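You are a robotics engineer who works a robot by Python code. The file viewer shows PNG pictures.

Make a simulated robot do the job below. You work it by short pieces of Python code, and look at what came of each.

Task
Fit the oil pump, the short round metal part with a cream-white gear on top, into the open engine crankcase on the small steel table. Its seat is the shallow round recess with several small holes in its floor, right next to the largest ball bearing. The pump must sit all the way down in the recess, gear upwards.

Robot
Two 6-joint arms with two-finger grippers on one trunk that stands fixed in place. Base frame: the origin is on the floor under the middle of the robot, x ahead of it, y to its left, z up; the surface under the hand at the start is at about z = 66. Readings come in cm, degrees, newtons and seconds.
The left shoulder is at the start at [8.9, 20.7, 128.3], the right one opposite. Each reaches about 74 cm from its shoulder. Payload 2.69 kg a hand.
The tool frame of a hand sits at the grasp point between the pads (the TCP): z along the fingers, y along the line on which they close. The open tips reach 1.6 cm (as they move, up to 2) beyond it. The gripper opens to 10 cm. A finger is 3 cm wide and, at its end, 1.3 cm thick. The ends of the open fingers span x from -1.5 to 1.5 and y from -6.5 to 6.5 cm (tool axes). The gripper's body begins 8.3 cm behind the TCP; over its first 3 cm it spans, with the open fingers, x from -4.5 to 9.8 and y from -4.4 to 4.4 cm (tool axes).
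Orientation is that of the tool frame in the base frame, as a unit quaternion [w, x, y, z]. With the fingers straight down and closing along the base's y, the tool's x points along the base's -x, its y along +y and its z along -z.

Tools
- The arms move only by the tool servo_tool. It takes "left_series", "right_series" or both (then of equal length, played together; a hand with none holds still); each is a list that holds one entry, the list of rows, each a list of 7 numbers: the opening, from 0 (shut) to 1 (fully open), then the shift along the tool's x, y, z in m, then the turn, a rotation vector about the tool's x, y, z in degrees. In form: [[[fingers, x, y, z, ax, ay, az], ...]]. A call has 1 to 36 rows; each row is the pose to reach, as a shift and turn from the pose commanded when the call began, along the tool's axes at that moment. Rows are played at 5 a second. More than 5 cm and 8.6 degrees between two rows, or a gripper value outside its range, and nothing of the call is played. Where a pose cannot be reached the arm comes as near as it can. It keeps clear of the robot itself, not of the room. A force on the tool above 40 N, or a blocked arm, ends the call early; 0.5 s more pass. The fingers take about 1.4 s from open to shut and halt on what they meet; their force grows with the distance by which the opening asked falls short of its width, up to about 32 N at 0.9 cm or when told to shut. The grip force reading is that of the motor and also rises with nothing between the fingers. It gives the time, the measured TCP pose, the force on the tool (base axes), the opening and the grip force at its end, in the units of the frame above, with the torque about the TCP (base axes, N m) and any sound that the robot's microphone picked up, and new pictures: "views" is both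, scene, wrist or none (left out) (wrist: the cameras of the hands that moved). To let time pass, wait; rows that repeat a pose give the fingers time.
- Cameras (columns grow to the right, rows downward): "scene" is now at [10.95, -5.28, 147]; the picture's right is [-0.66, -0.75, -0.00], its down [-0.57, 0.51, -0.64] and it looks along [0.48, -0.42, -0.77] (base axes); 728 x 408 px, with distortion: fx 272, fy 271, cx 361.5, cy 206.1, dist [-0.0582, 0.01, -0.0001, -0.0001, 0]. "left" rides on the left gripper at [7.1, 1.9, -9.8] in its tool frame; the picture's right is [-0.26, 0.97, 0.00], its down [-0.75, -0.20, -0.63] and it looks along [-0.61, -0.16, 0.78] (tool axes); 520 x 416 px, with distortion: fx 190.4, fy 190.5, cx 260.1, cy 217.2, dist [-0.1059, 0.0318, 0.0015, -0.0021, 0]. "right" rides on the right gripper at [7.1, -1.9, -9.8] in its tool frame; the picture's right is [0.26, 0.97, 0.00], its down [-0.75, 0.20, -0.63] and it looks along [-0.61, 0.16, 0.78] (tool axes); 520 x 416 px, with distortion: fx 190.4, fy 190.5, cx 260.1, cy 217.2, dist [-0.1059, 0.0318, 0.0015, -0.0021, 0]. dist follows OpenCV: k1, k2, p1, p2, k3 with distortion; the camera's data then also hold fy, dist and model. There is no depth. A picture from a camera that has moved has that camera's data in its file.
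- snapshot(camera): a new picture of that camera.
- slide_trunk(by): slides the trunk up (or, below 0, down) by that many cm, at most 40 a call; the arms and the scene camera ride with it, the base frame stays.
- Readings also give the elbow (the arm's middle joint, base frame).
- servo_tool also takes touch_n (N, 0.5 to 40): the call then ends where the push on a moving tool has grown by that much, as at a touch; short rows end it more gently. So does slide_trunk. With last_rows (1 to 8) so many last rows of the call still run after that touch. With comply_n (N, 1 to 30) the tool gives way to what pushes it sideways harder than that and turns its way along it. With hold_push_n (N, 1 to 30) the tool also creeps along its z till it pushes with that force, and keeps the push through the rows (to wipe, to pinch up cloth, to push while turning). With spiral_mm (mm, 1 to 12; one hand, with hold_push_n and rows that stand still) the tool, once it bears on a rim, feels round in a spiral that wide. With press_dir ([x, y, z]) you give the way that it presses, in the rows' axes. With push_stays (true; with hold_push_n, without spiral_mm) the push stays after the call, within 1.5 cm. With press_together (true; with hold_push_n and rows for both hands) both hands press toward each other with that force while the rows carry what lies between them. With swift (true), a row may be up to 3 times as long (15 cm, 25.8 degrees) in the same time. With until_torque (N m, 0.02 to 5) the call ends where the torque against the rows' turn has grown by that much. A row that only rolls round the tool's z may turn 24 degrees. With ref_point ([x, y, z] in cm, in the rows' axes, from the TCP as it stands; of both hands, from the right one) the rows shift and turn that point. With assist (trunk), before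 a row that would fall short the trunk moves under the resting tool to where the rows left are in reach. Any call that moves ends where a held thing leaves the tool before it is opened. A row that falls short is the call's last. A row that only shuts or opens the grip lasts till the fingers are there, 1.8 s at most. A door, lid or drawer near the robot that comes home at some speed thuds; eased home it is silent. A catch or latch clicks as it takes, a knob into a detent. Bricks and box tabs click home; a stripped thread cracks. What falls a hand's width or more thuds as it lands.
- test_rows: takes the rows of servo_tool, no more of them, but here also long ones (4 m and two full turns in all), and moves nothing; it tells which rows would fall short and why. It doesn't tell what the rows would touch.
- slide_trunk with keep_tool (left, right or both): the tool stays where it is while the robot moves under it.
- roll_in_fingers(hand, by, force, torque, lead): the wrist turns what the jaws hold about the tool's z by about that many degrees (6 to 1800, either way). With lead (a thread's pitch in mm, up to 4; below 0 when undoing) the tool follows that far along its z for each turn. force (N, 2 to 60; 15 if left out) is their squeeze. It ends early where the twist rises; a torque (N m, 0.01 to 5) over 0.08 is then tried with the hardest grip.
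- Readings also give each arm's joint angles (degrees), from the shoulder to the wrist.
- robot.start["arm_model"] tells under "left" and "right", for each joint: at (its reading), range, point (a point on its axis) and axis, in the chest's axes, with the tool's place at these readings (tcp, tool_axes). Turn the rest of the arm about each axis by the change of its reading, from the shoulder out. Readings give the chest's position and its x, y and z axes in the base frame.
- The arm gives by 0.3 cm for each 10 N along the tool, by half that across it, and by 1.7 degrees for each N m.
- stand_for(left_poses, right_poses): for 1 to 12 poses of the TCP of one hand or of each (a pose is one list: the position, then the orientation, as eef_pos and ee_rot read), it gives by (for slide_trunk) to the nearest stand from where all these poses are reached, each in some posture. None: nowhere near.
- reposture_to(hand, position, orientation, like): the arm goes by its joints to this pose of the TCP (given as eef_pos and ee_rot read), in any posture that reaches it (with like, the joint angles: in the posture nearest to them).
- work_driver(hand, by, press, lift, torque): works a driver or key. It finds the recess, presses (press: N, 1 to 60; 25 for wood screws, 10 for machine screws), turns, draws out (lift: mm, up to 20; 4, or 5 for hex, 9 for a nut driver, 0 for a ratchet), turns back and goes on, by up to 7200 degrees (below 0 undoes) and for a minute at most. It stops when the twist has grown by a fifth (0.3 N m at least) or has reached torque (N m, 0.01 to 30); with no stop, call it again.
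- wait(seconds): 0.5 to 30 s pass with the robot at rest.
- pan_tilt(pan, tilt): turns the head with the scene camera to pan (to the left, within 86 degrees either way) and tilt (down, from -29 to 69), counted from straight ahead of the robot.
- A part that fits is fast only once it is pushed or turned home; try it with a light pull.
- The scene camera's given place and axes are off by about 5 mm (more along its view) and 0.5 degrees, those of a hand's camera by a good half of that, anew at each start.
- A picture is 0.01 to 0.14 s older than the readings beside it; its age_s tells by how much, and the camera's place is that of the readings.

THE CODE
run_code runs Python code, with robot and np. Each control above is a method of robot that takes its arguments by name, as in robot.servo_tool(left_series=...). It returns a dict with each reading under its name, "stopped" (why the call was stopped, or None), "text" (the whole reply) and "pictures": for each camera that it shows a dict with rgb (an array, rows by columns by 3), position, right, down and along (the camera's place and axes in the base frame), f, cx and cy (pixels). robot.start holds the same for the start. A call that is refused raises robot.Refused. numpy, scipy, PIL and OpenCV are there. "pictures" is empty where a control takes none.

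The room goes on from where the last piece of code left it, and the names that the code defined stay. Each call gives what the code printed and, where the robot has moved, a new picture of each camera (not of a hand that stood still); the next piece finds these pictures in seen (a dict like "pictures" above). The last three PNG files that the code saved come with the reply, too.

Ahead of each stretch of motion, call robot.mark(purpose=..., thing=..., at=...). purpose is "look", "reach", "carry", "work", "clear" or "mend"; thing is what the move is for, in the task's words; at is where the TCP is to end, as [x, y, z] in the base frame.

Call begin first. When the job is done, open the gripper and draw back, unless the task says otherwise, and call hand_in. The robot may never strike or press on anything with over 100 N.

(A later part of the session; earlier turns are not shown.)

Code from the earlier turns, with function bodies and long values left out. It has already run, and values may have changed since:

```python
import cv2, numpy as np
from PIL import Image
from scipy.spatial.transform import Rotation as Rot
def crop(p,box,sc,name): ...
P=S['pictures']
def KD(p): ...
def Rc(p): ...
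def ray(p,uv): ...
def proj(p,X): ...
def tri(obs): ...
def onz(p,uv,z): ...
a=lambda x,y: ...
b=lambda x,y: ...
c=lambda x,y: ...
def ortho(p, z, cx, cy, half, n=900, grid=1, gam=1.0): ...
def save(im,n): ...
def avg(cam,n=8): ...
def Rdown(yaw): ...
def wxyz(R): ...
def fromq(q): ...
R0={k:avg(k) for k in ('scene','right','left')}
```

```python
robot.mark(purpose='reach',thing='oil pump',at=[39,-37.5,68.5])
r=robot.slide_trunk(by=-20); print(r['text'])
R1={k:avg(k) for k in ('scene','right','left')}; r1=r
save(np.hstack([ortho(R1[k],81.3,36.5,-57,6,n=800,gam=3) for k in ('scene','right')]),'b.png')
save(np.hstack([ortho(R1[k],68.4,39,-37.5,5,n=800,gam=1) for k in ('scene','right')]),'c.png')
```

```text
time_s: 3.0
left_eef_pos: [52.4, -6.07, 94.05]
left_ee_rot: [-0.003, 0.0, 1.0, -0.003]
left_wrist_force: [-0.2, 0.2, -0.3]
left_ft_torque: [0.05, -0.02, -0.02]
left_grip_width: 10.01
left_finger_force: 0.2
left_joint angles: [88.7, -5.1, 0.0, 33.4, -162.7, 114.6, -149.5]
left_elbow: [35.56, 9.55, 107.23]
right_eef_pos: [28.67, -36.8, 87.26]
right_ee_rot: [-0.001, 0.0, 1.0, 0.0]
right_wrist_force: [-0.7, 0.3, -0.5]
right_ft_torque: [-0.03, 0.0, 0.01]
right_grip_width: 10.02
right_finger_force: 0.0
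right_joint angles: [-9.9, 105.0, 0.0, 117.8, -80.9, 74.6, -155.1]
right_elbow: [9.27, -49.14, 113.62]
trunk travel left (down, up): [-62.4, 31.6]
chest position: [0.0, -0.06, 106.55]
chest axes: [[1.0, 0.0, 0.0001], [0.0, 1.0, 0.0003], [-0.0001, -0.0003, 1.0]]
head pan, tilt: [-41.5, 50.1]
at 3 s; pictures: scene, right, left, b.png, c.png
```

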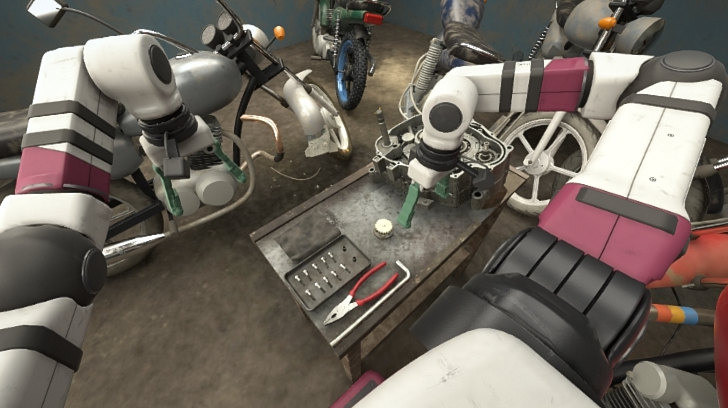

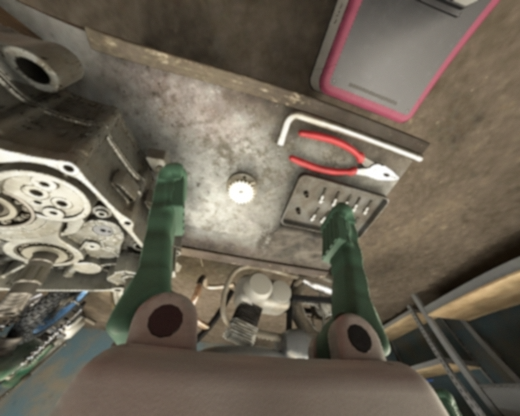

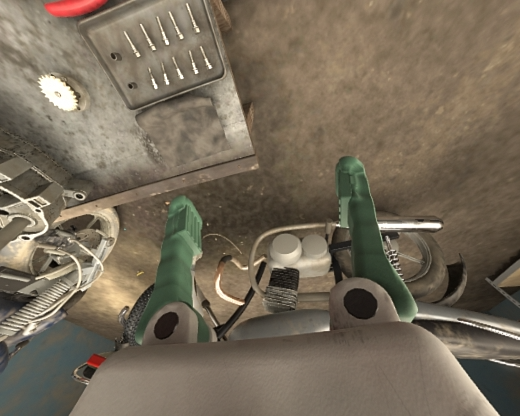

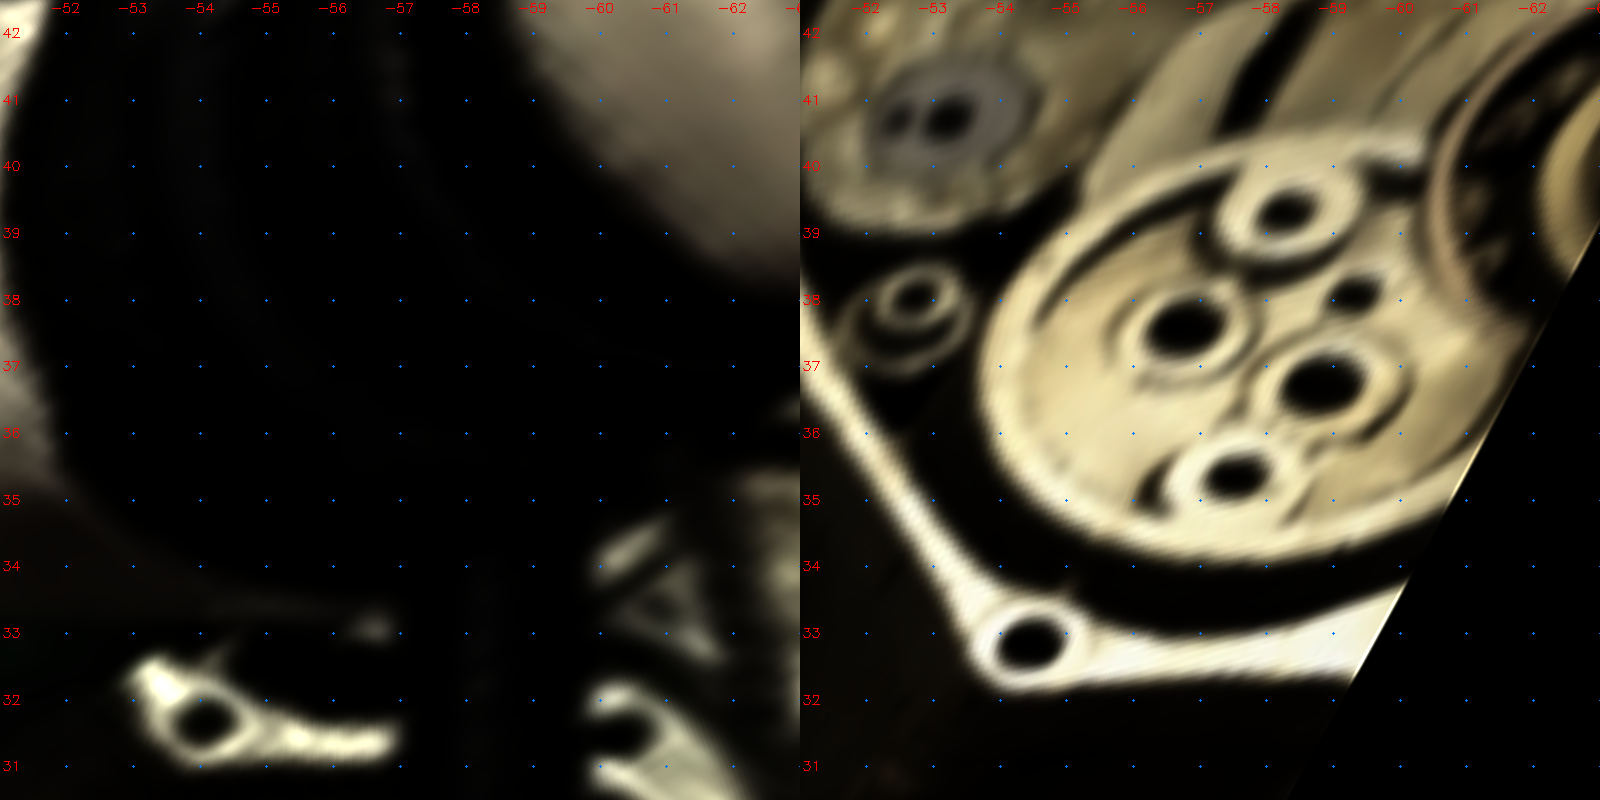

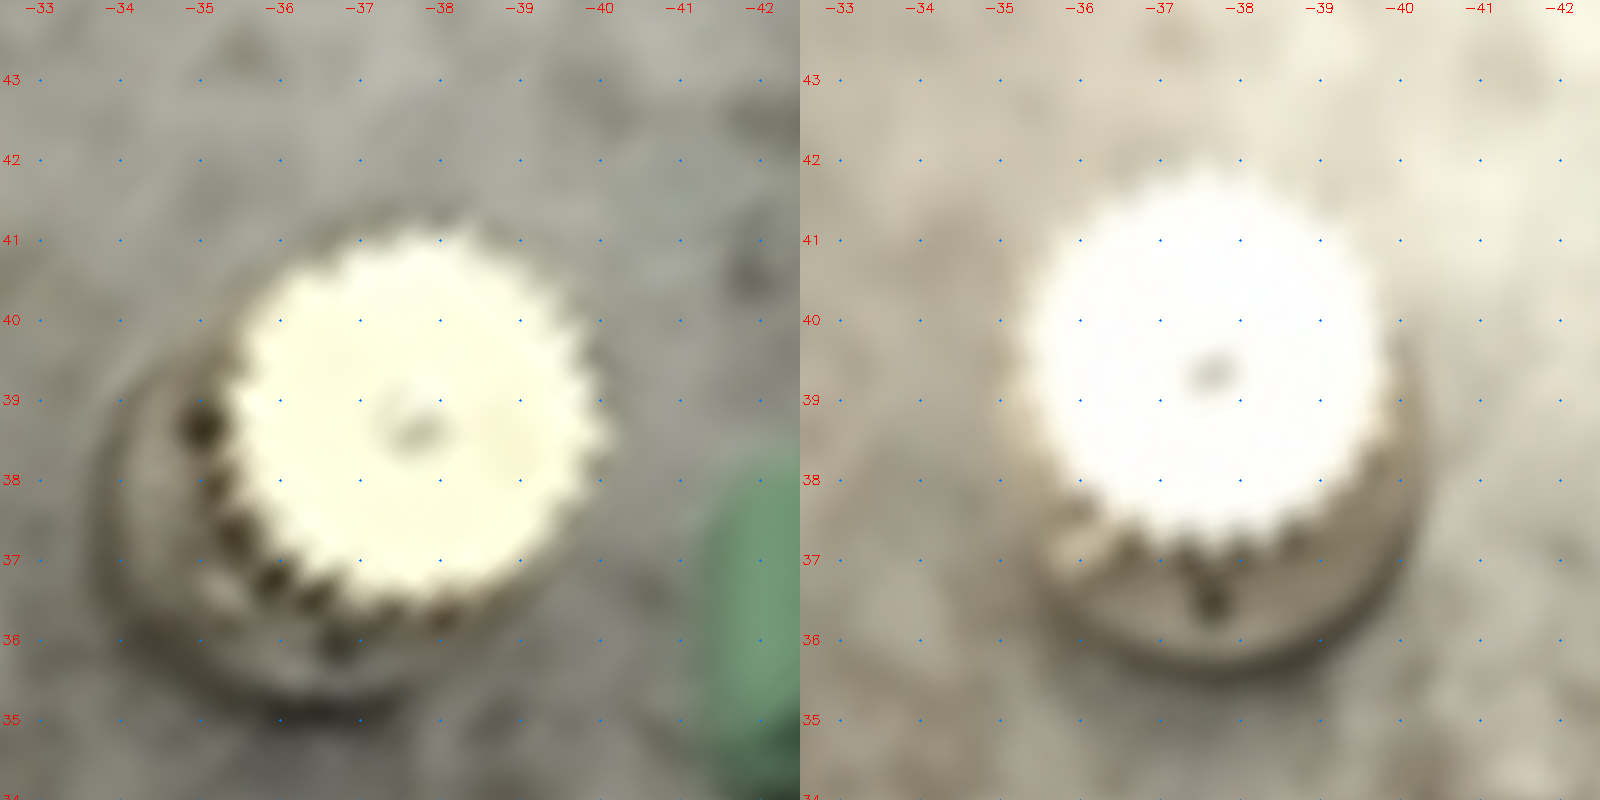

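```python
cmd={'p':np.array(r1['right_eef_pos'],float),'R':fromq(r1['right_ee_rot']),'g':1.0}
def mkrows(poses):
    rows=[]
    for p,R,g in poses:
        d=cmd['R'].inv().apply(np.array(p,float)-cmd['p'])/100
        rv=(cmd['R'].inv()*R).as_rotvec(degrees=True)
        rows.append([float(g),*map(float,d),*map(float,rv)])
    return rows
def line(p,R,g,n,smooth=True):
    out=[];rv=(cmd['R'].inv()*R).as_rotvec()
    for i in range(1,n+1):
        t=i/n; s=t*t*(3-2*t) if smooth else t
        out.append((cmd['p']+(np.array(p,float)-cmd['p'])*s,cmd['R']*Rot.from_rotvec(rv*s),cmd['g']+(g-cmd['g'])*s))
    return out
def show(r):
    print('stopped:',r['stopped'])
    print('\n'.join(l for l in r['text'].splitlines() if not l.startswith(('left_','head','trunk'))))
def play(poses,**kw):
    r=robot.servo_tool(right_series=[mkrows(poses)],**kw)
    if r['stopped'] or 'hold_push_n' in kw:
        cmd.update(p=np.array(r['right_eef_pos'],float),R=fromq(r['right_ee_rot']),g=poses[-1][2])
    else: cmd.update(p=np.array(poses[-1][0],float),R=poses[-1][1],g=poses[-1][2])
    show(r); return r
YAW=-60
ps=line([39.1,-37.5,75.5],Rdown(YAW),0.78,13)
t=robot.test_rows(right_series=[mkrows(ps+[([39.1,-37.5,67.5],Rdown(YAW),.78),([39,-40,89],Rdown(YAW),.78),([37,-57.5,88],Rdown(YAW),.78),([37,-57.5,82],Rdown(YAW),.78)])]);print(t['text'])
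crop(R1['left'],(30,62,96,122),15,'a.png')
```

```text
every row is in reach
at 3 s; pictures: scene, a.png
```

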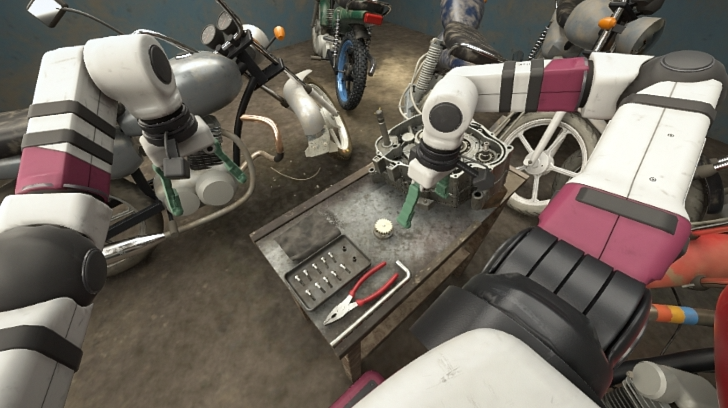

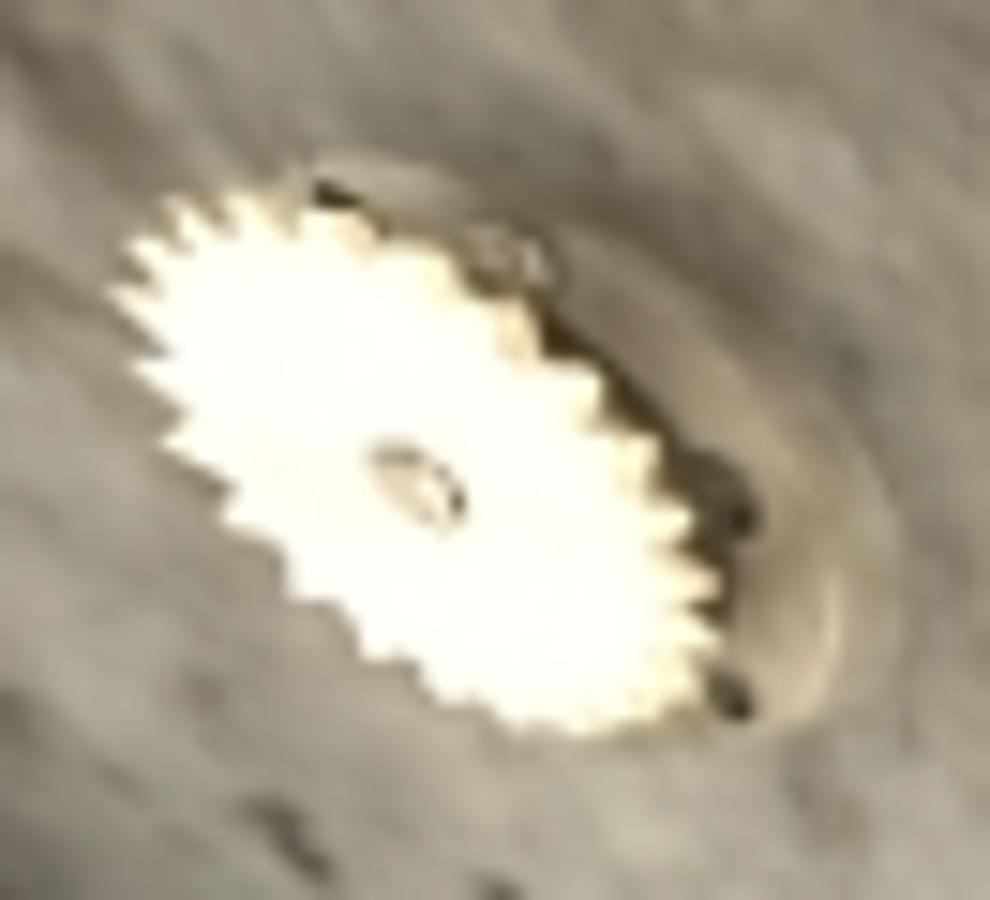

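```python
robot.mark(purpose='reach',thing='oil pump',at=[39.1,-37.5,75.5])
r2=play(ps)
R2={k:avg(k) for k in ('scene','right','left')}
crop(R2['right'],(150,90,370,270),5,'a.png')
crop(R2['scene'],(340,100,520,260),6,'b.png')
save(np.hstack([ortho(R2[k],68.4,39,-37.5,5,n=800,gam=1) for k in ('left','right')]),'c.png')
```

```text
stopped: None
time_s: 6.0
right_eef_pos: [39.1, -37.62, 75.36]
right_ee_rot: [0.002, 0.499, 0.867, 0.002]
right_wrist_force: [0.3, -0.7, 0.2]
right_ft_torque: [-0.02, -0.02, -0.02]
right_grip_width: 7.95
right_finger_force: 0.1
right_joint angles: [15.8, 52.9, 0.0, 92.1, -126.1, 106.2, -113.7]
right_elbow: [16.37, -43.9, 90.69]
right joints allow a turn about the tool's z of: [280.0, -50.0]
chest position: [0.03, -0.06, 106.6]
chest axes: [[1.0, 0.0, -0.0002], [0.0, 1.0, 0.0002], [0.0002, -0.0002, 1.0]]
at 6 s; pictures: scene, right, a.png, b.png, c.png
```

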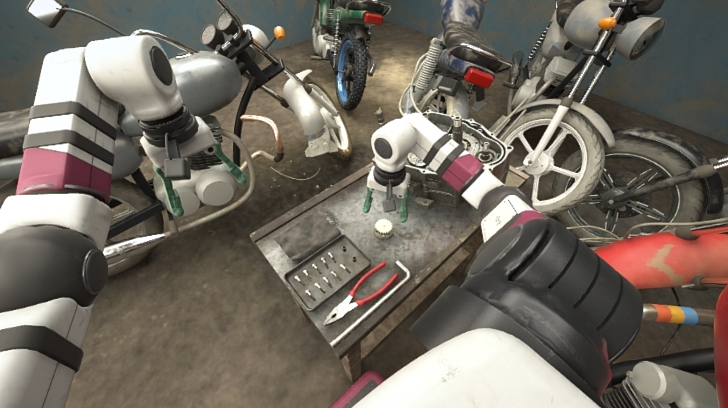

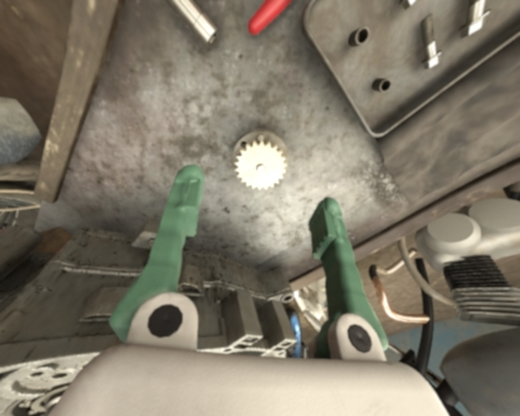

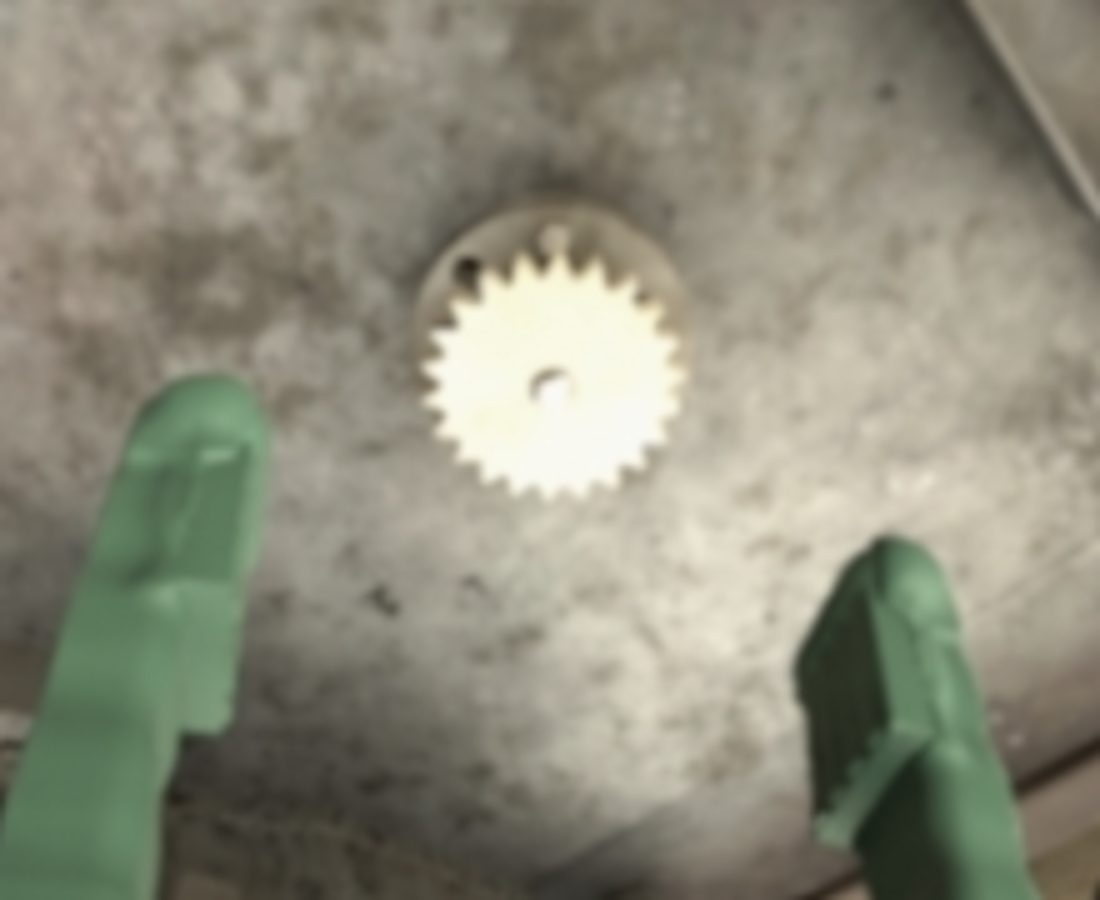

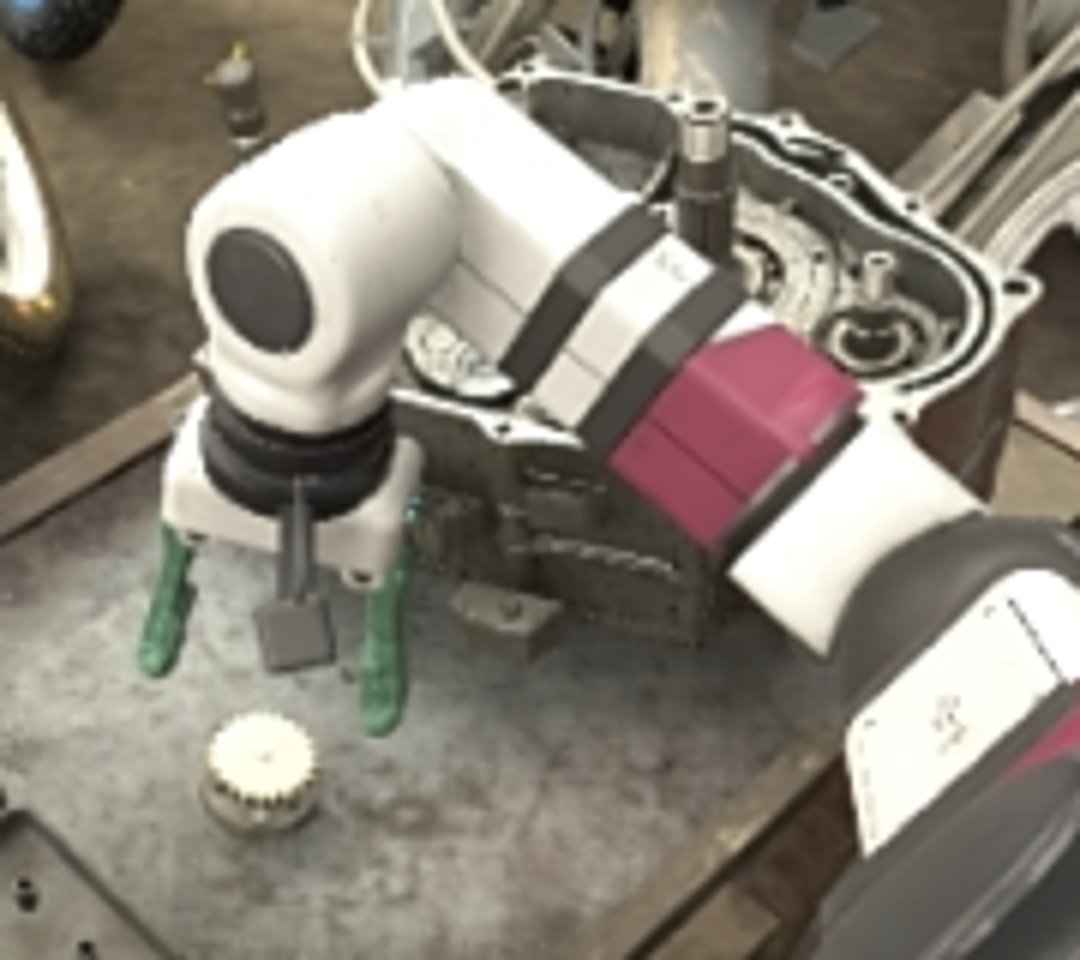

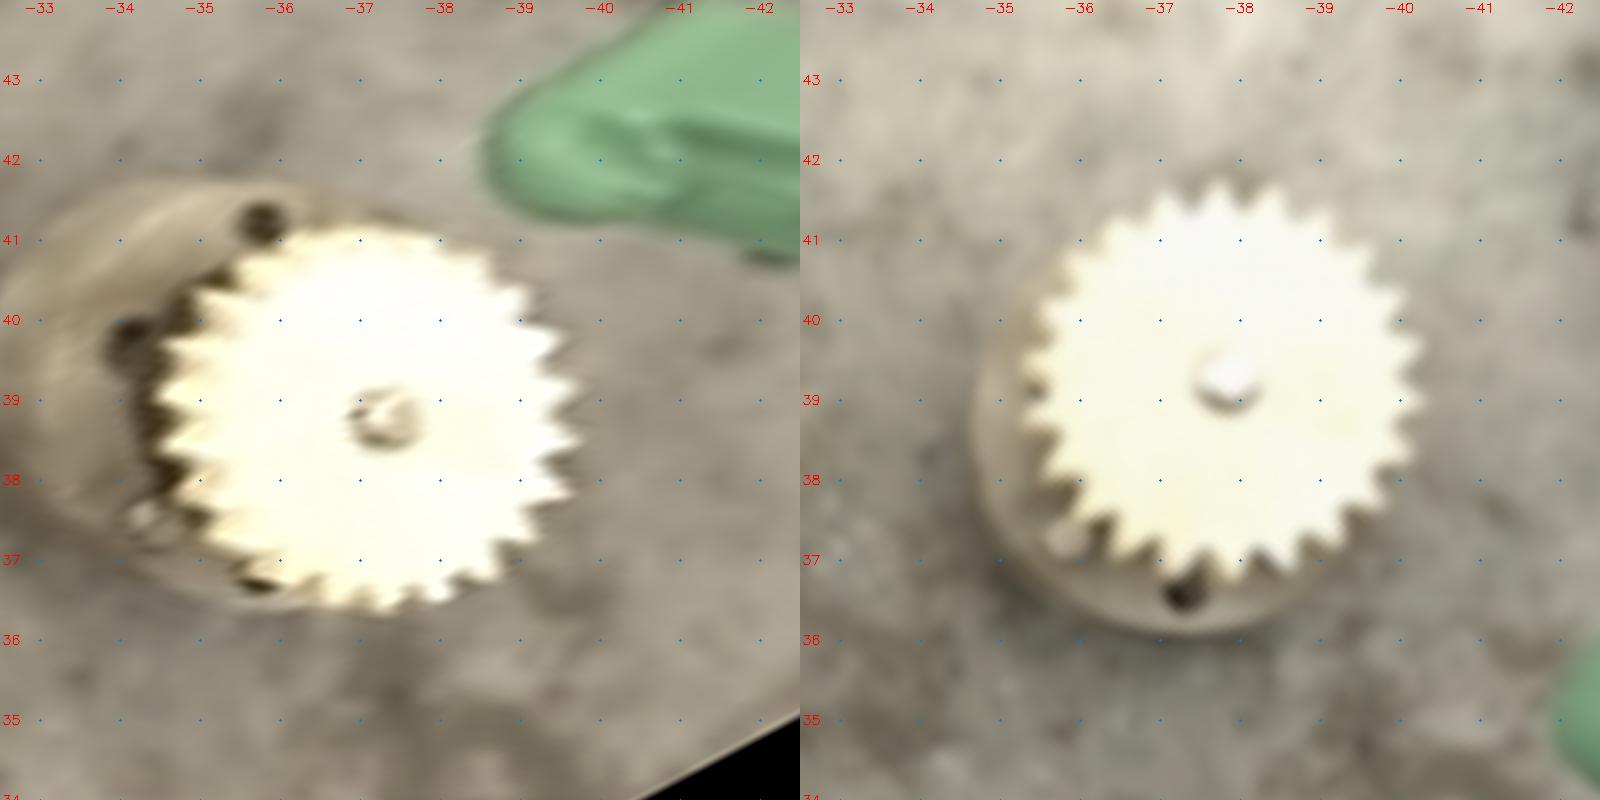

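```python
from scipy.optimize import least_squares
views={'s0':('scene',R0['scene']),'s1':('scene',R1['scene']),'s2':('scene',R2['scene']),'r0':('right',R0['right']),'r1':('right',R1['right']),'r2':('right',R2['right']),'l0':('left',R0['left']),'l1':('left',R1['left'])}
def gray(p,X,half,n):
    im=ortho(p,X[2],X[0],X[1],half,n=n,grid=0).astype(np.float32).mean(2)
    return im
def inview(p,X,m=8):
    c=(np.array(X)-p['position'])@Rc(p).T
    if c[2]<1 or np.hypot(c[0],c[1])/c[2]>1.9: return False
    u,v=proj(p,X)[0];h,w=p['rgb'].shape[:2]; return m<u<w-m and m<v<h-m
def match(X,ref,half=2.0,srch=1.2,res=.05,thr=.75,V=None,s1=.15,s2=.8):
    V=V or {k:v[1] for k,v in views.items()}
    n=int(round(2*(half+srch)/res));k=int(round(srch/res))
    f=lambda im:cv2.GaussianBlur(im,(0,0),s1/res)-cv2.GaussianBlur(im,(0,0),s2/res)
    if not inview(V[ref],X): return {}
    T=f(gray(V[ref],X,half+srch,n))[k:-k,k:-k]
    out={ref:proj(V[ref],X)[0]}
    for name,p in V.items():
        if name==ref or not inview(p,X): continue
        m=cv2.matchTemplate(f(gray(p,X,half+srch,n)),T,cv2.TM_CCOEFF_NORMED)
        i,j=np.unravel_index(m.argmax(),m.shape)
        if m.max()<thr or i in(0,2*k) or j in (0,2*k): continue
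        di=.5*(m[i-1,j]-m[i+1,j])/(m[i-1,j]-2*m[i,j]+m[i+1,j]);dj=.5*(m[i,j-1]-m[i,j+1])/(m[i,j-1]-2*m[i,j]+m[i,j+1])
        out[name]=proj(p,[X[0]-(i+di-k)*res,X[1]-(j+dj-k)*res,X[2]])[0]
    return out
tracks={}
for x in np.arange(27,54,3.):
    for y in np.arange(-47,-14,3.):
        if np.hypot(x-39,y+37.5)<6: continue
        if y>-30 and x<46: continue
        o=match([x,y,66],'r1')
        if len(o)>=3: tracks['t%d_%d'%(x,y)]=([x,y,66],o)
feats={'h1':[37.3,-56.6,81.2],'h2':[38.8,-57.8,81.6],'h3':[36.2,-58.3,81.2],'h4':[34.9,-57,81.5],'rim1':[32,-53.4,82],'rim2':[31.5,-59,82],'rim3':[27.1,-60.9,82],'rim4':[38.4,-49.8,82],'rim5':[44.8,-48.2,82],'rim6':[28,-71.8,82]}
for k,X in feats.items():
    o=match(X,'r0',half=.9,srch=1.3,thr=.7,s1=.1,s2=.6); print(k,list(o))
    if len(o)>=2: tracks[k]=(X,o)
o=match([39.3,-37.8,68.4],'r2',half=2.9,thr=.7);print(list(o)); tracks['gear']=([39.3,-37.8,68.4],o)
print(len(tracks),{k:sum(k in t[1] for t in tracks.values()) for k in views})
def corr(p,e):
    q=dict(p);M=Rc(p); q['position']=p['position']+M.T@e[:3]
    M2=(M.T@Rot.from_rotvec(e[3:6],degrees=True).as_matrix()).T
    q['right'],q['down'],q['along']=M2; return q
cams=['scene','right','left']
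def fproj(p,X):
    c=(X-p['position'])@np.array([p['right'],p['down'],p['along']]).T
    x=c[:,0]/c[:,2];y=c[:,1]/c[:,2];r2=x*x+y*y;k1,k2,p1,p2,k3=p['dist'];k=1+k1*r2+k2*r2**2
    return np.stack([(x*k+2*p1*x*y+p2*(r2+2*x*x))*p['f']+p['cx'],(y*k+p1*(r2+2*y*y)+2*p2*x*y)*p['fy']+p['cy']],1)
def BA():
    names=list(tracks);idx={v:[i for i,n in enumerate(names) if v in tracks[n][1]] for v in views}
    uv={v:np.array([tracks[names[i]][1][v] for i in idx[v]]) for v in views}
    sig=np.array([[.3,.3,.5,.3,.3,.3],[.2,.2,.3,.2,.2,.2],[.2,.2,.3,.2,.2,.2]])
    def res(z,det=False):
        E=z[:18].reshape(3,6);X=z[18:].reshape(-1,3);o=[(E/sig).ravel()];D={}
        for v,(c,p) in views.items():
            if idx[v]:
                d=fproj(corr(p,E[cams.index(c)]),X[idx[v]])-uv[v];D[v]=d;o.append(d.ravel()/.25)
        return D if det else np.concatenate(o)
    z0=np.concatenate([np.zeros(18),np.array([tracks[n][0] for n in names],float).ravel()])
    s=least_squares(res,z0,loss='soft_l1',f_scale=1.5,max_nfev=60)
    E=s.x[:18].reshape(3,6);X=dict(zip(names,s.x[18:].reshape(-1,3)))
    C=np.linalg.inv(s.jac.T@s.jac)
    print(E.round(2));print('sd',np.sqrt(np.diag(C))[:18].reshape(3,6).round(2))
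    print({v:round(float(np.median(np.linalg.norm(d,axis=1))),2) for v,d in res(s.x,True).items()})
    T=np.array([X[n] for n in names if n[0]=='t']);print('table z',np.percentile(T[:,2],[10,25,50,75,90]).round(2))
    for n in names:
        if n[0]!='t':print(n,X[n].round(2),list(tracks[n][1]))
    return dict(zip(cams,E)),X
E,XX=BA()
```

```text
h1 ['r0', 's0', 'r1']
h2 ['r0', 's0', 'r1']
h3 ['r0', 's0', 'r1']
h4 ['r0', 's0', 'r1']
rim1 ['r0', 's0', 's1', 'r1']
rim2 ['r0', 's0', 's1']
rim3 ['r0', 's0', 's2']
rim4 ['r0', 's2', 'r1']
rim5 ['r0', 's0']
rim6 ['r0', 's0']
['r2', 's0', 's1', 's2', 'r0', 'r1', 'l0', 'l1']
57 {'s0': 51, 's1': 43, 's2': 35, 'r0': 55, 'r1': 53, 'r2': 34, 'l0': 39, 'l1': 18}
[[-0.06 -0.09 -0.07  0.18 -0.21 -0.42]
 [ 0.05 -0.08  0.14  0.17  0.15 -0.02]
 [-0.07  0.7   0.43  0.49 -0.15 -0.1 ]]
sd [[0.12 0.15 0.18 0.05 0.09 0.11]
 [0.04 0.13 0.16 0.03 0.09 0.11]
 [0.1  0.15 0.18 0.04 0.1  0.11]]
{'s0': 0.07, 's1': 0.07, 's2': 0.11, 'r0': 0.17, 'r1': 0.16, 'r2': 0.14, 'l0': 0.1, 'l1': 0.13}
table z [65.95 66.   66.07 66.17 66.75]
h1 [ 37.13 -56.35  81.19] ['r0', 's0', 'r1']
h2 [ 38.66 -57.58  81.51] ['r0', 's0', 'r1']
h3 [ 35.85 -57.76  81.72] ['r0', 's0', 'r1']
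h4 [ 34.61 -56.59  81.84] ['r0', 's0', 'r1']
rim1 [ 31.7  -52.94  82.59] ['r0', 's0', 's1', 'r1']
rim2 [ 30.8  -57.61  84.02] ['r0', 's0', 's1']
rim3 [ 26.58 -58.92  84.81] ['r0', 's0', 's2']
rim4 [ 38.7  -49.88  80.96] ['r0', 's2', 'r1']
rim5 [ 46.03 -48.6   79.72] ['r0', 's0']
rim6 [ 27.08 -67.09  86.7 ] ['r0', 's0']
gear [ 39.17 -37.52  68.76] ['r2', 's0', 's1', 's2', 'r0', 'r1', 'l0', 'l1']
at 6 s; pictures: none, as the robot has not moved
```

```python
Q=np.array([XX['rim%d'%i] for i in range(1,7)]);c0=Q.mean(0);nrm=np.linalg.svd(Q-c0)[2][2];nrm*=np.sign(nrm[2])
print(nrm,np.degrees(np.arccos(nrm[2])),((Q-c0)@nrm).round(2))
for h in ('h1','h2','h3','h4'):print(h,((XX[h]-c0)@nrm).round(2))
def frame(n):
    ex=np.array([1.,0,0]);ex-=n*(n@ex);ex/=np.linalg.norm(ex);return np.array([ex,np.cross(n,ex),n])
def inframe(p,F,O):
    q=dict(p);q['position']=F@(p['position']-O)
    for k in('right','down','along'):q[k]=F@p[k]
    return q
CV={v:corr(p,E[c]) for v,(c,p) in views.items()}
F=frame(nrm);O=(XX['h1']+XX['h3'])/2;print(O)
zr=(c0-O)@nrm
save(np.hstack([ortho(inframe(CV[k],F,O),zr,5,-2,20,n=900,grid=2,gam=1.3) for k in ('s0','r0')]),'a.png')
save(np.hstack([ortho(inframe(CV[k],F,O),zr,5,-2,20,n=900,grid=2,gam=1.3) for k in ('l0','s2')]),'b.png')
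save(np.hstack([ortho(inframe(CV[k],F,O),0,0,0,5,n=600,gam=3) for k in ('s0','r0','r1')]),'c.png')
```

```text
[0.12528832 0.23781184 0.96319695] 15.592672809933282 [-0.06  0.09  0.01 -0.02  0.01 -0.04]
h1 -1.53
h2 -1.33
h3 -1.52
h4 -1.28
[ 36.4878885  -57.05366287  81.45749858]
at 6 s; pictures: a.png, b.png, c.png
```

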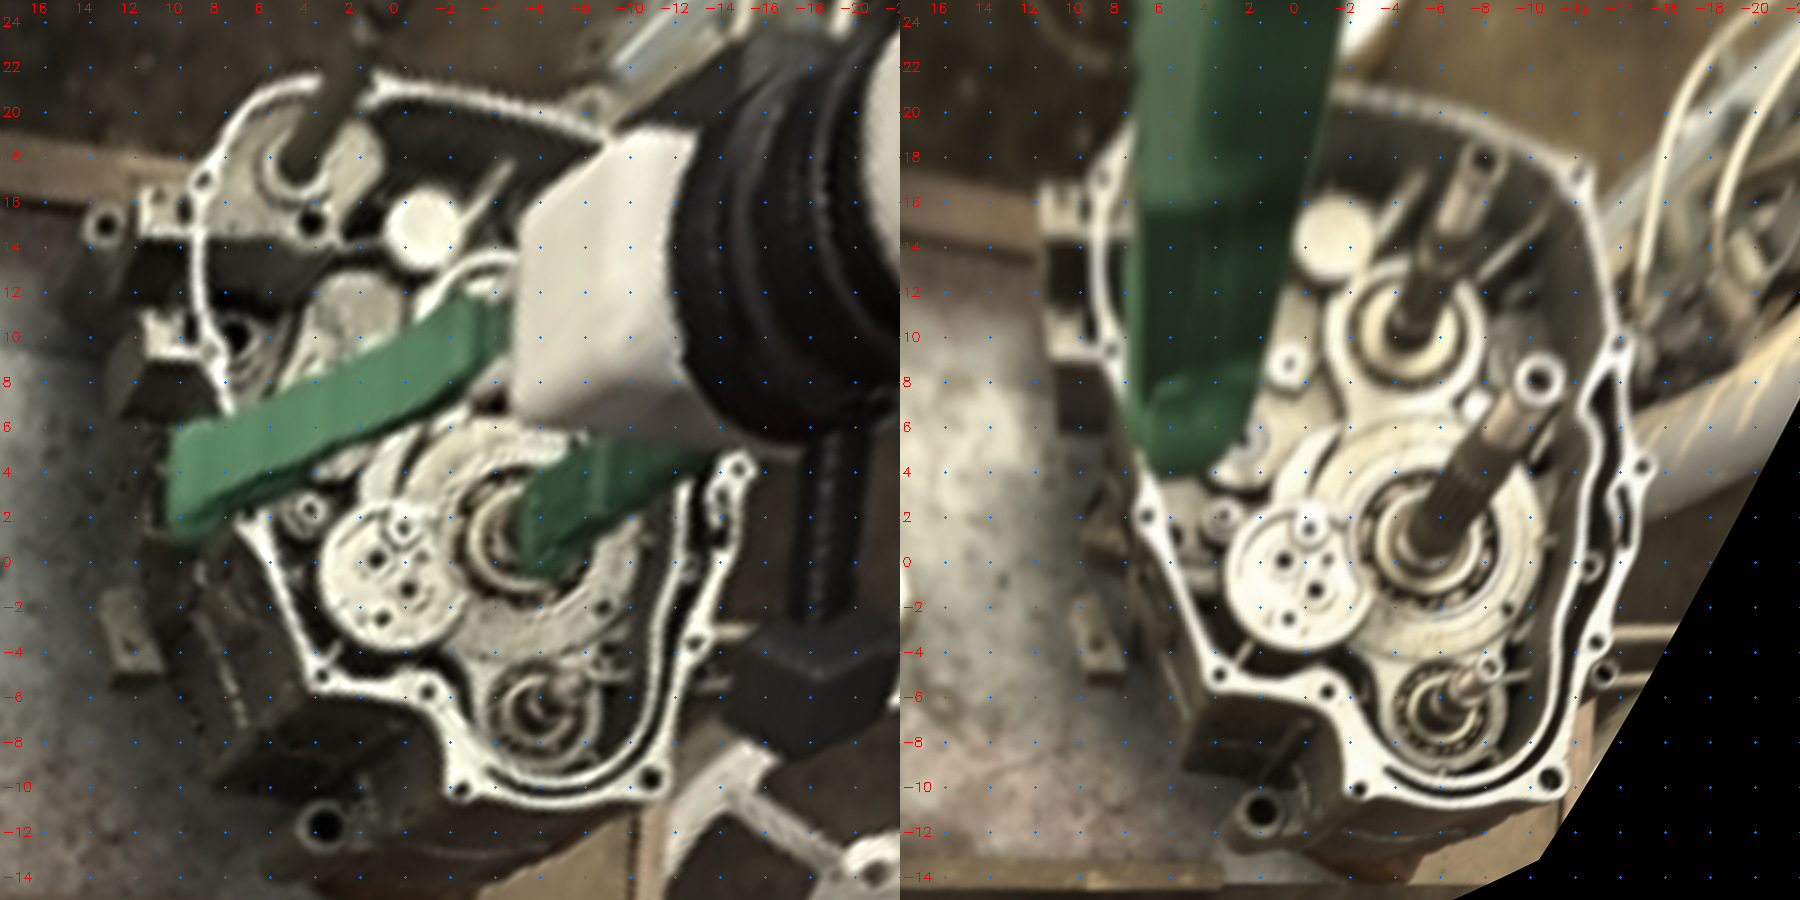

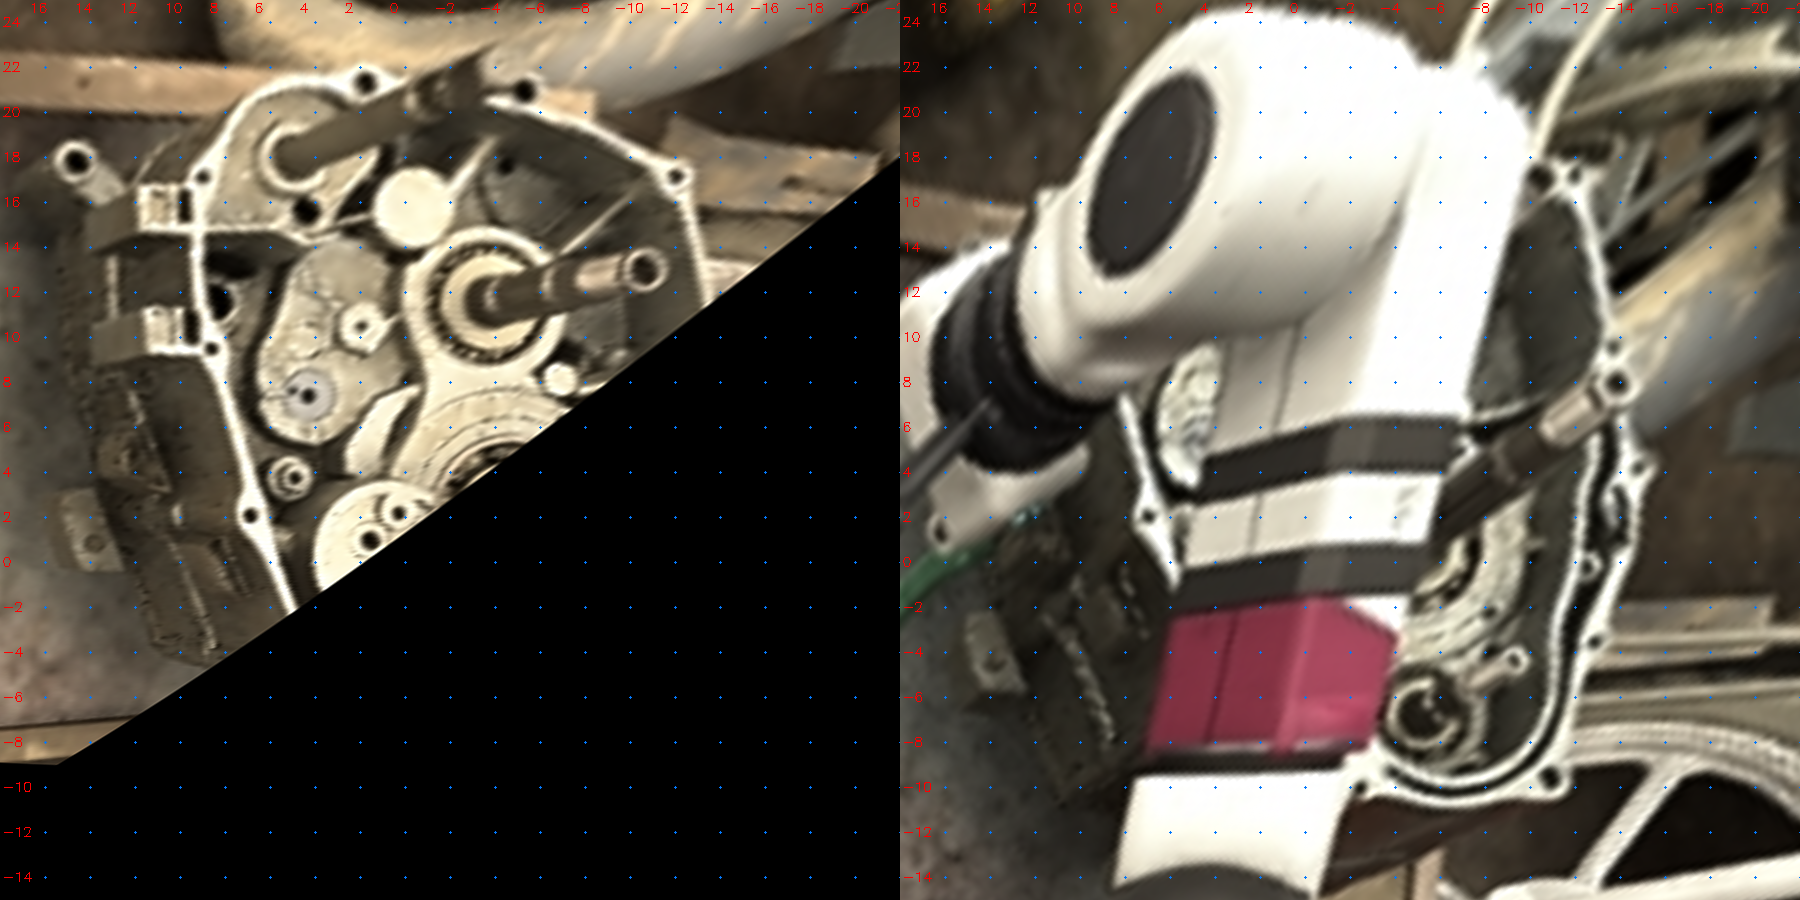

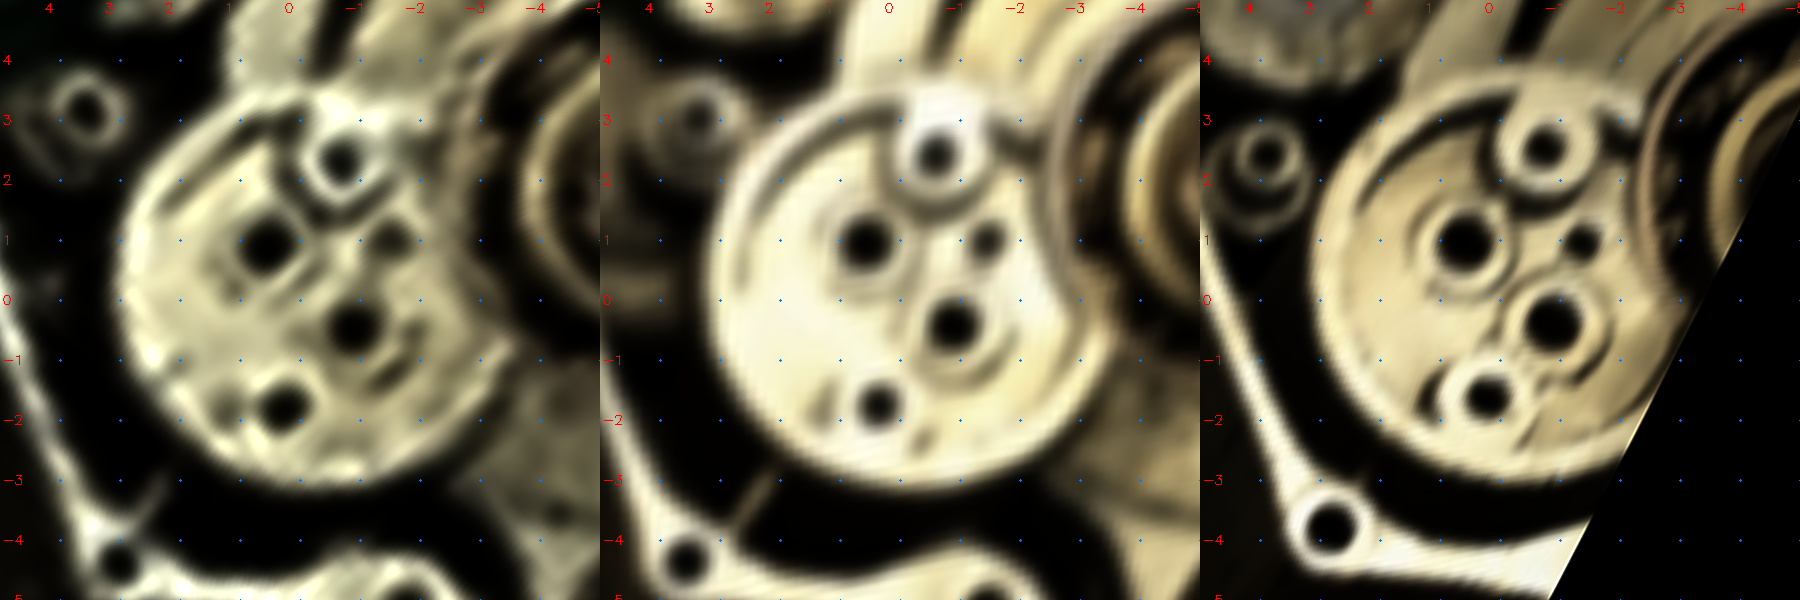

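```python
VF={k:inframe(CV[k],F,O) for k in CV}
def px(x,y,z=None): # a.png coords of right half
    return [25-y/22.5,18-(x%900)/22.5,zr if z is None else z]
for k in list(tracks):
    if k.startswith(('rim','h')): del tracks[k]
rims={'rim1':(px(1219,674),'r0',['s0','s1','r0','r1']),'rim2':(px(1327,691),'r0',['s0','r0','r1']),'rim3':(px(1359,788),'r0',['s0','r0','s2']),'rim4':(px(1147,515),'r0',['r0','r1','l0','s2','l1']),
'rim5':(px(211,348),'l0',['s0','r0','r1','l0','s1','l1']),'rim6':(px(1550,778),'r0',['s0','r0','s2']),'rim7':(px(203,177),'l0',['s0','s1','l0','l1']),'rim8':(px(676,176),'l0',['l0','r0','s2']),
'rim9':(px(1642,467),'r0',['s0','r0','s2']),'rim10':(px(1596,641),'r0',['s0','r0','s2']),'rim11':(px(1618,345),'r0',['r0','s2'])}
for k,(X,ref,vs) in rims.items():
    o=match(X,ref,half=.8,srch=.6,res=.04,thr=.7,V={v:VF[v] for v in vs},s1=.1,s2=.6)
    if len(o)>=2: tracks[k]=(O+F.T@X,o)
for k,X in {'h1':[.93,.58,0],'h2':[2.25,-.55,.22],'h3':[-.42,-.9,0],'h4':[-1.85,.4,.22],'h5':[1,-1.45,0]}.items():
    o=match(X,'r0',half=.55,srch=.6,res=.025,thr=.7,V={v:VF[v] for v in ['s0','r0','r1','l0']},s1=.1,s2=.6)
    if len(o)>=2: tracks[k]=(O+F.T@X,o)
tracks['crank']=([41,-61,91],{'r0':proj(VF['r0'],px(1540,380))[0],'s2':proj(VF['s2'],px(1616,383))[0]})
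tracks['shaft2']=([49,-60,88],{'r0':proj(VF['r0'],px(1484,160))[0],'l0':proj(VF['l0'],px(644,269))[0]})
tracks['shaft3']=([31,-63,88],{'r0':proj(VF['r0'],px(1489,667))[0],'s2':proj(VF['s2'],px(1514,659))[0]})
E,XX=BA()
def refit():
    global nrm,F,O,CV,VF,zr
    Q=np.array([XX[k] for k in XX if k.startswith('rim')]);c0=Q.mean(0);nrm=np.linalg.svd(Q-c0)[2][2];nrm*=np.sign(nrm[2])
    print(nrm,np.degrees(np.arccos(nrm[2])),((Q-c0)@nrm).round(2))
    F=frame(nrm);O=(XX['h2']+XX['h4'])/2;zr=(c0-O)@nrm;print('O',O,'zr',zr)
    for k in XX:
        if k[0] in 'hcs':print(k,(F@(XX[k]-O)).round(2))
    CV={v:corr(p,E[c]) for v,(c,p) in views.items()};VF={k:inframe(CV[k],F,O) for k in CV}
refit()
def circ(im,half,cx,cy,x,y,rs,col=(255,0,0)):
    n=im.shape[0]
    for r in rs: cv2.circle(im,(int((cy+half-y)/2/half*n),int((cx+half-x)/2/half*n)),int(r/2/half*n),col,1,cv2.LINE_AA)
    return im
save(np.hstack([circ(ortho(VF[k],0,0,0,4.5,n=600,gam=3),4.5,0,0,0,0,[2.85,3.3]) for k in ('s0','r0','r1')]),'c.png')
g=XX['gear']
def overlay(p,box,sc,curves,gam=1):
    im=np.array(Image.fromarray(p['rgb']).crop(box).resize(((box[2]-box[0])*sc,(box[3]-box[1])*sc),Image.BICUBIC))
    im=(255*(im/255)**gam).astype(np.uint8)
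    for X,col in curves:
        uv=(proj(p,X)+.5-box[:2])*sc
        for u,v in uv: cv2.circle(im,(int(u),int(v)),1,col,-1)
    return im
def ring(c,r,Fm=np.eye(3),n=90):
    t=np.linspace(0,2*np.pi,n,endpoint=False);return np.array(c)+r*(np.outer(np.cos(t),Fm[0])+np.outer(np.sin(t),Fm[1]))
cs=[(ring(g,2.5),(255,0,0)),(ring([g[0],g[1],66.05],2.6),(0,255,0)),(ring([g[0],g[1],67.05],2.6),(0,0,255))]
save(np.hstack([overlay(CV['l1'],(30,62,96,122),12,cs),overlay(CV['s2'],(368,214,398,244),24,cs)]),'a.png')
save(np.hstack([overlay(CV['r1'],(221,167,261,207),18,cs),overlay(CV['r2'],(225,124,297,196),10,cs)]),'b.png')
```

```text
[[-0.09 -0.02 -0.2   0.24 -0.21 -0.43]
 [ 0.06 -0.09  0.11  0.15  0.16 -0.03]
 [-0.03  0.71  0.44  0.5  -0.18 -0.1 ]]
sd [[0.12 0.14 0.18 0.05 0.09 0.11]
 [0.04 0.13 0.16 0.03 0.09 0.11]
 [0.09 0.15 0.18 0.04 0.1  0.11]]
{'s0': 0.09, 's1': 0.08, 's2': 0.1, 'r0': 0.14, 'r1': 0.17, 'r2': 0.16, 'l0': 0.1, 'l1': 0.12}
table z [65.95 66.   66.06 66.16 66.74]
gear [ 39.18 -37.5   68.75] ['r2', 's0', 's1', 's2', 'r0', 'r1', 'l0', 'l1']
rim1 [ 31.75 -52.82  82.62] ['r0', 's0', 's1', 'r1']
rim2 [ 30.96 -57.4   83.99] ['r0', 's0']
rim3 [ 26.7  -58.65  84.84] ['r0', 's0', 's2']
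rim4 [ 38.75 -49.9   81.  ] ['r0', 'r1', 'l0', 's2']
rim5 [ 46.1  -48.61  79.64] ['l0', 's0', 'r0', 's1']
rim6 [ 27.15 -66.88  86.81] ['r0', 's0', 's2']
rim7 [ 53.68 -48.65  78.5 ] ['l0', 's0', 's1', 'l1']
rim8 [ 53.75 -68.95  83.72] ['l0', 'r0', 's2']
rim9 [ 40.91 -71.44  85.91] ['r0', 's0', 's2']
rim10 [ 33.19 -69.12  86.49] ['r0', 's0', 's2']
rim11 [ 46.39 -70.67  84.91] ['r0', 's2']
h1 [ 37.41 -56.51  81.21] ['r0', 's0', 'r1']
h2 [ 38.66 -57.52  81.66] ['r0', 's0', 'r1', 'l0']
h3 [ 36.07 -57.9   81.74] ['r0', 's0', 'r1']
h4 [ 34.64 -56.52  81.88] ['r0', 's0', 'r1']
h5 [ 37.54 -58.55  81.58] ['r0', 's0', 'r1']
crank [ 39.86 -61.12  91.27] ['r0', 's2']
shaft2 [ 49.28 -60.84  88.05] ['r0', 'l0']
shaft3 [ 31.31 -62.61  87.77] ['r0', 's2']
[0.1352537  0.23723433 0.9619908 ] 15.847737121717234 [-0.05  0.06  0.02  0.03  0.02  0.02 -0.06  0.15 -0.07 -0.01 -0.11]
O [ 36.64861717 -57.01745506  81.76758435] zr 1.2098254005033744
h1 [ 0.81  0.63 -0.32]
h2 [ 2.02 -0.46  0.05]
h3 [-0.54 -0.85 -0.32]
h4 [-2.02  0.46 -0.05]
h5 [ 0.95 -1.44 -0.42]
crank [ 2.07 -6.26  8.6 ]
shaft2 [11.82 -5.22  6.84]
shaft3 [-5.9  -6.86  3.72]
at 6 s; pictures: c.png, a.png, b.png
```

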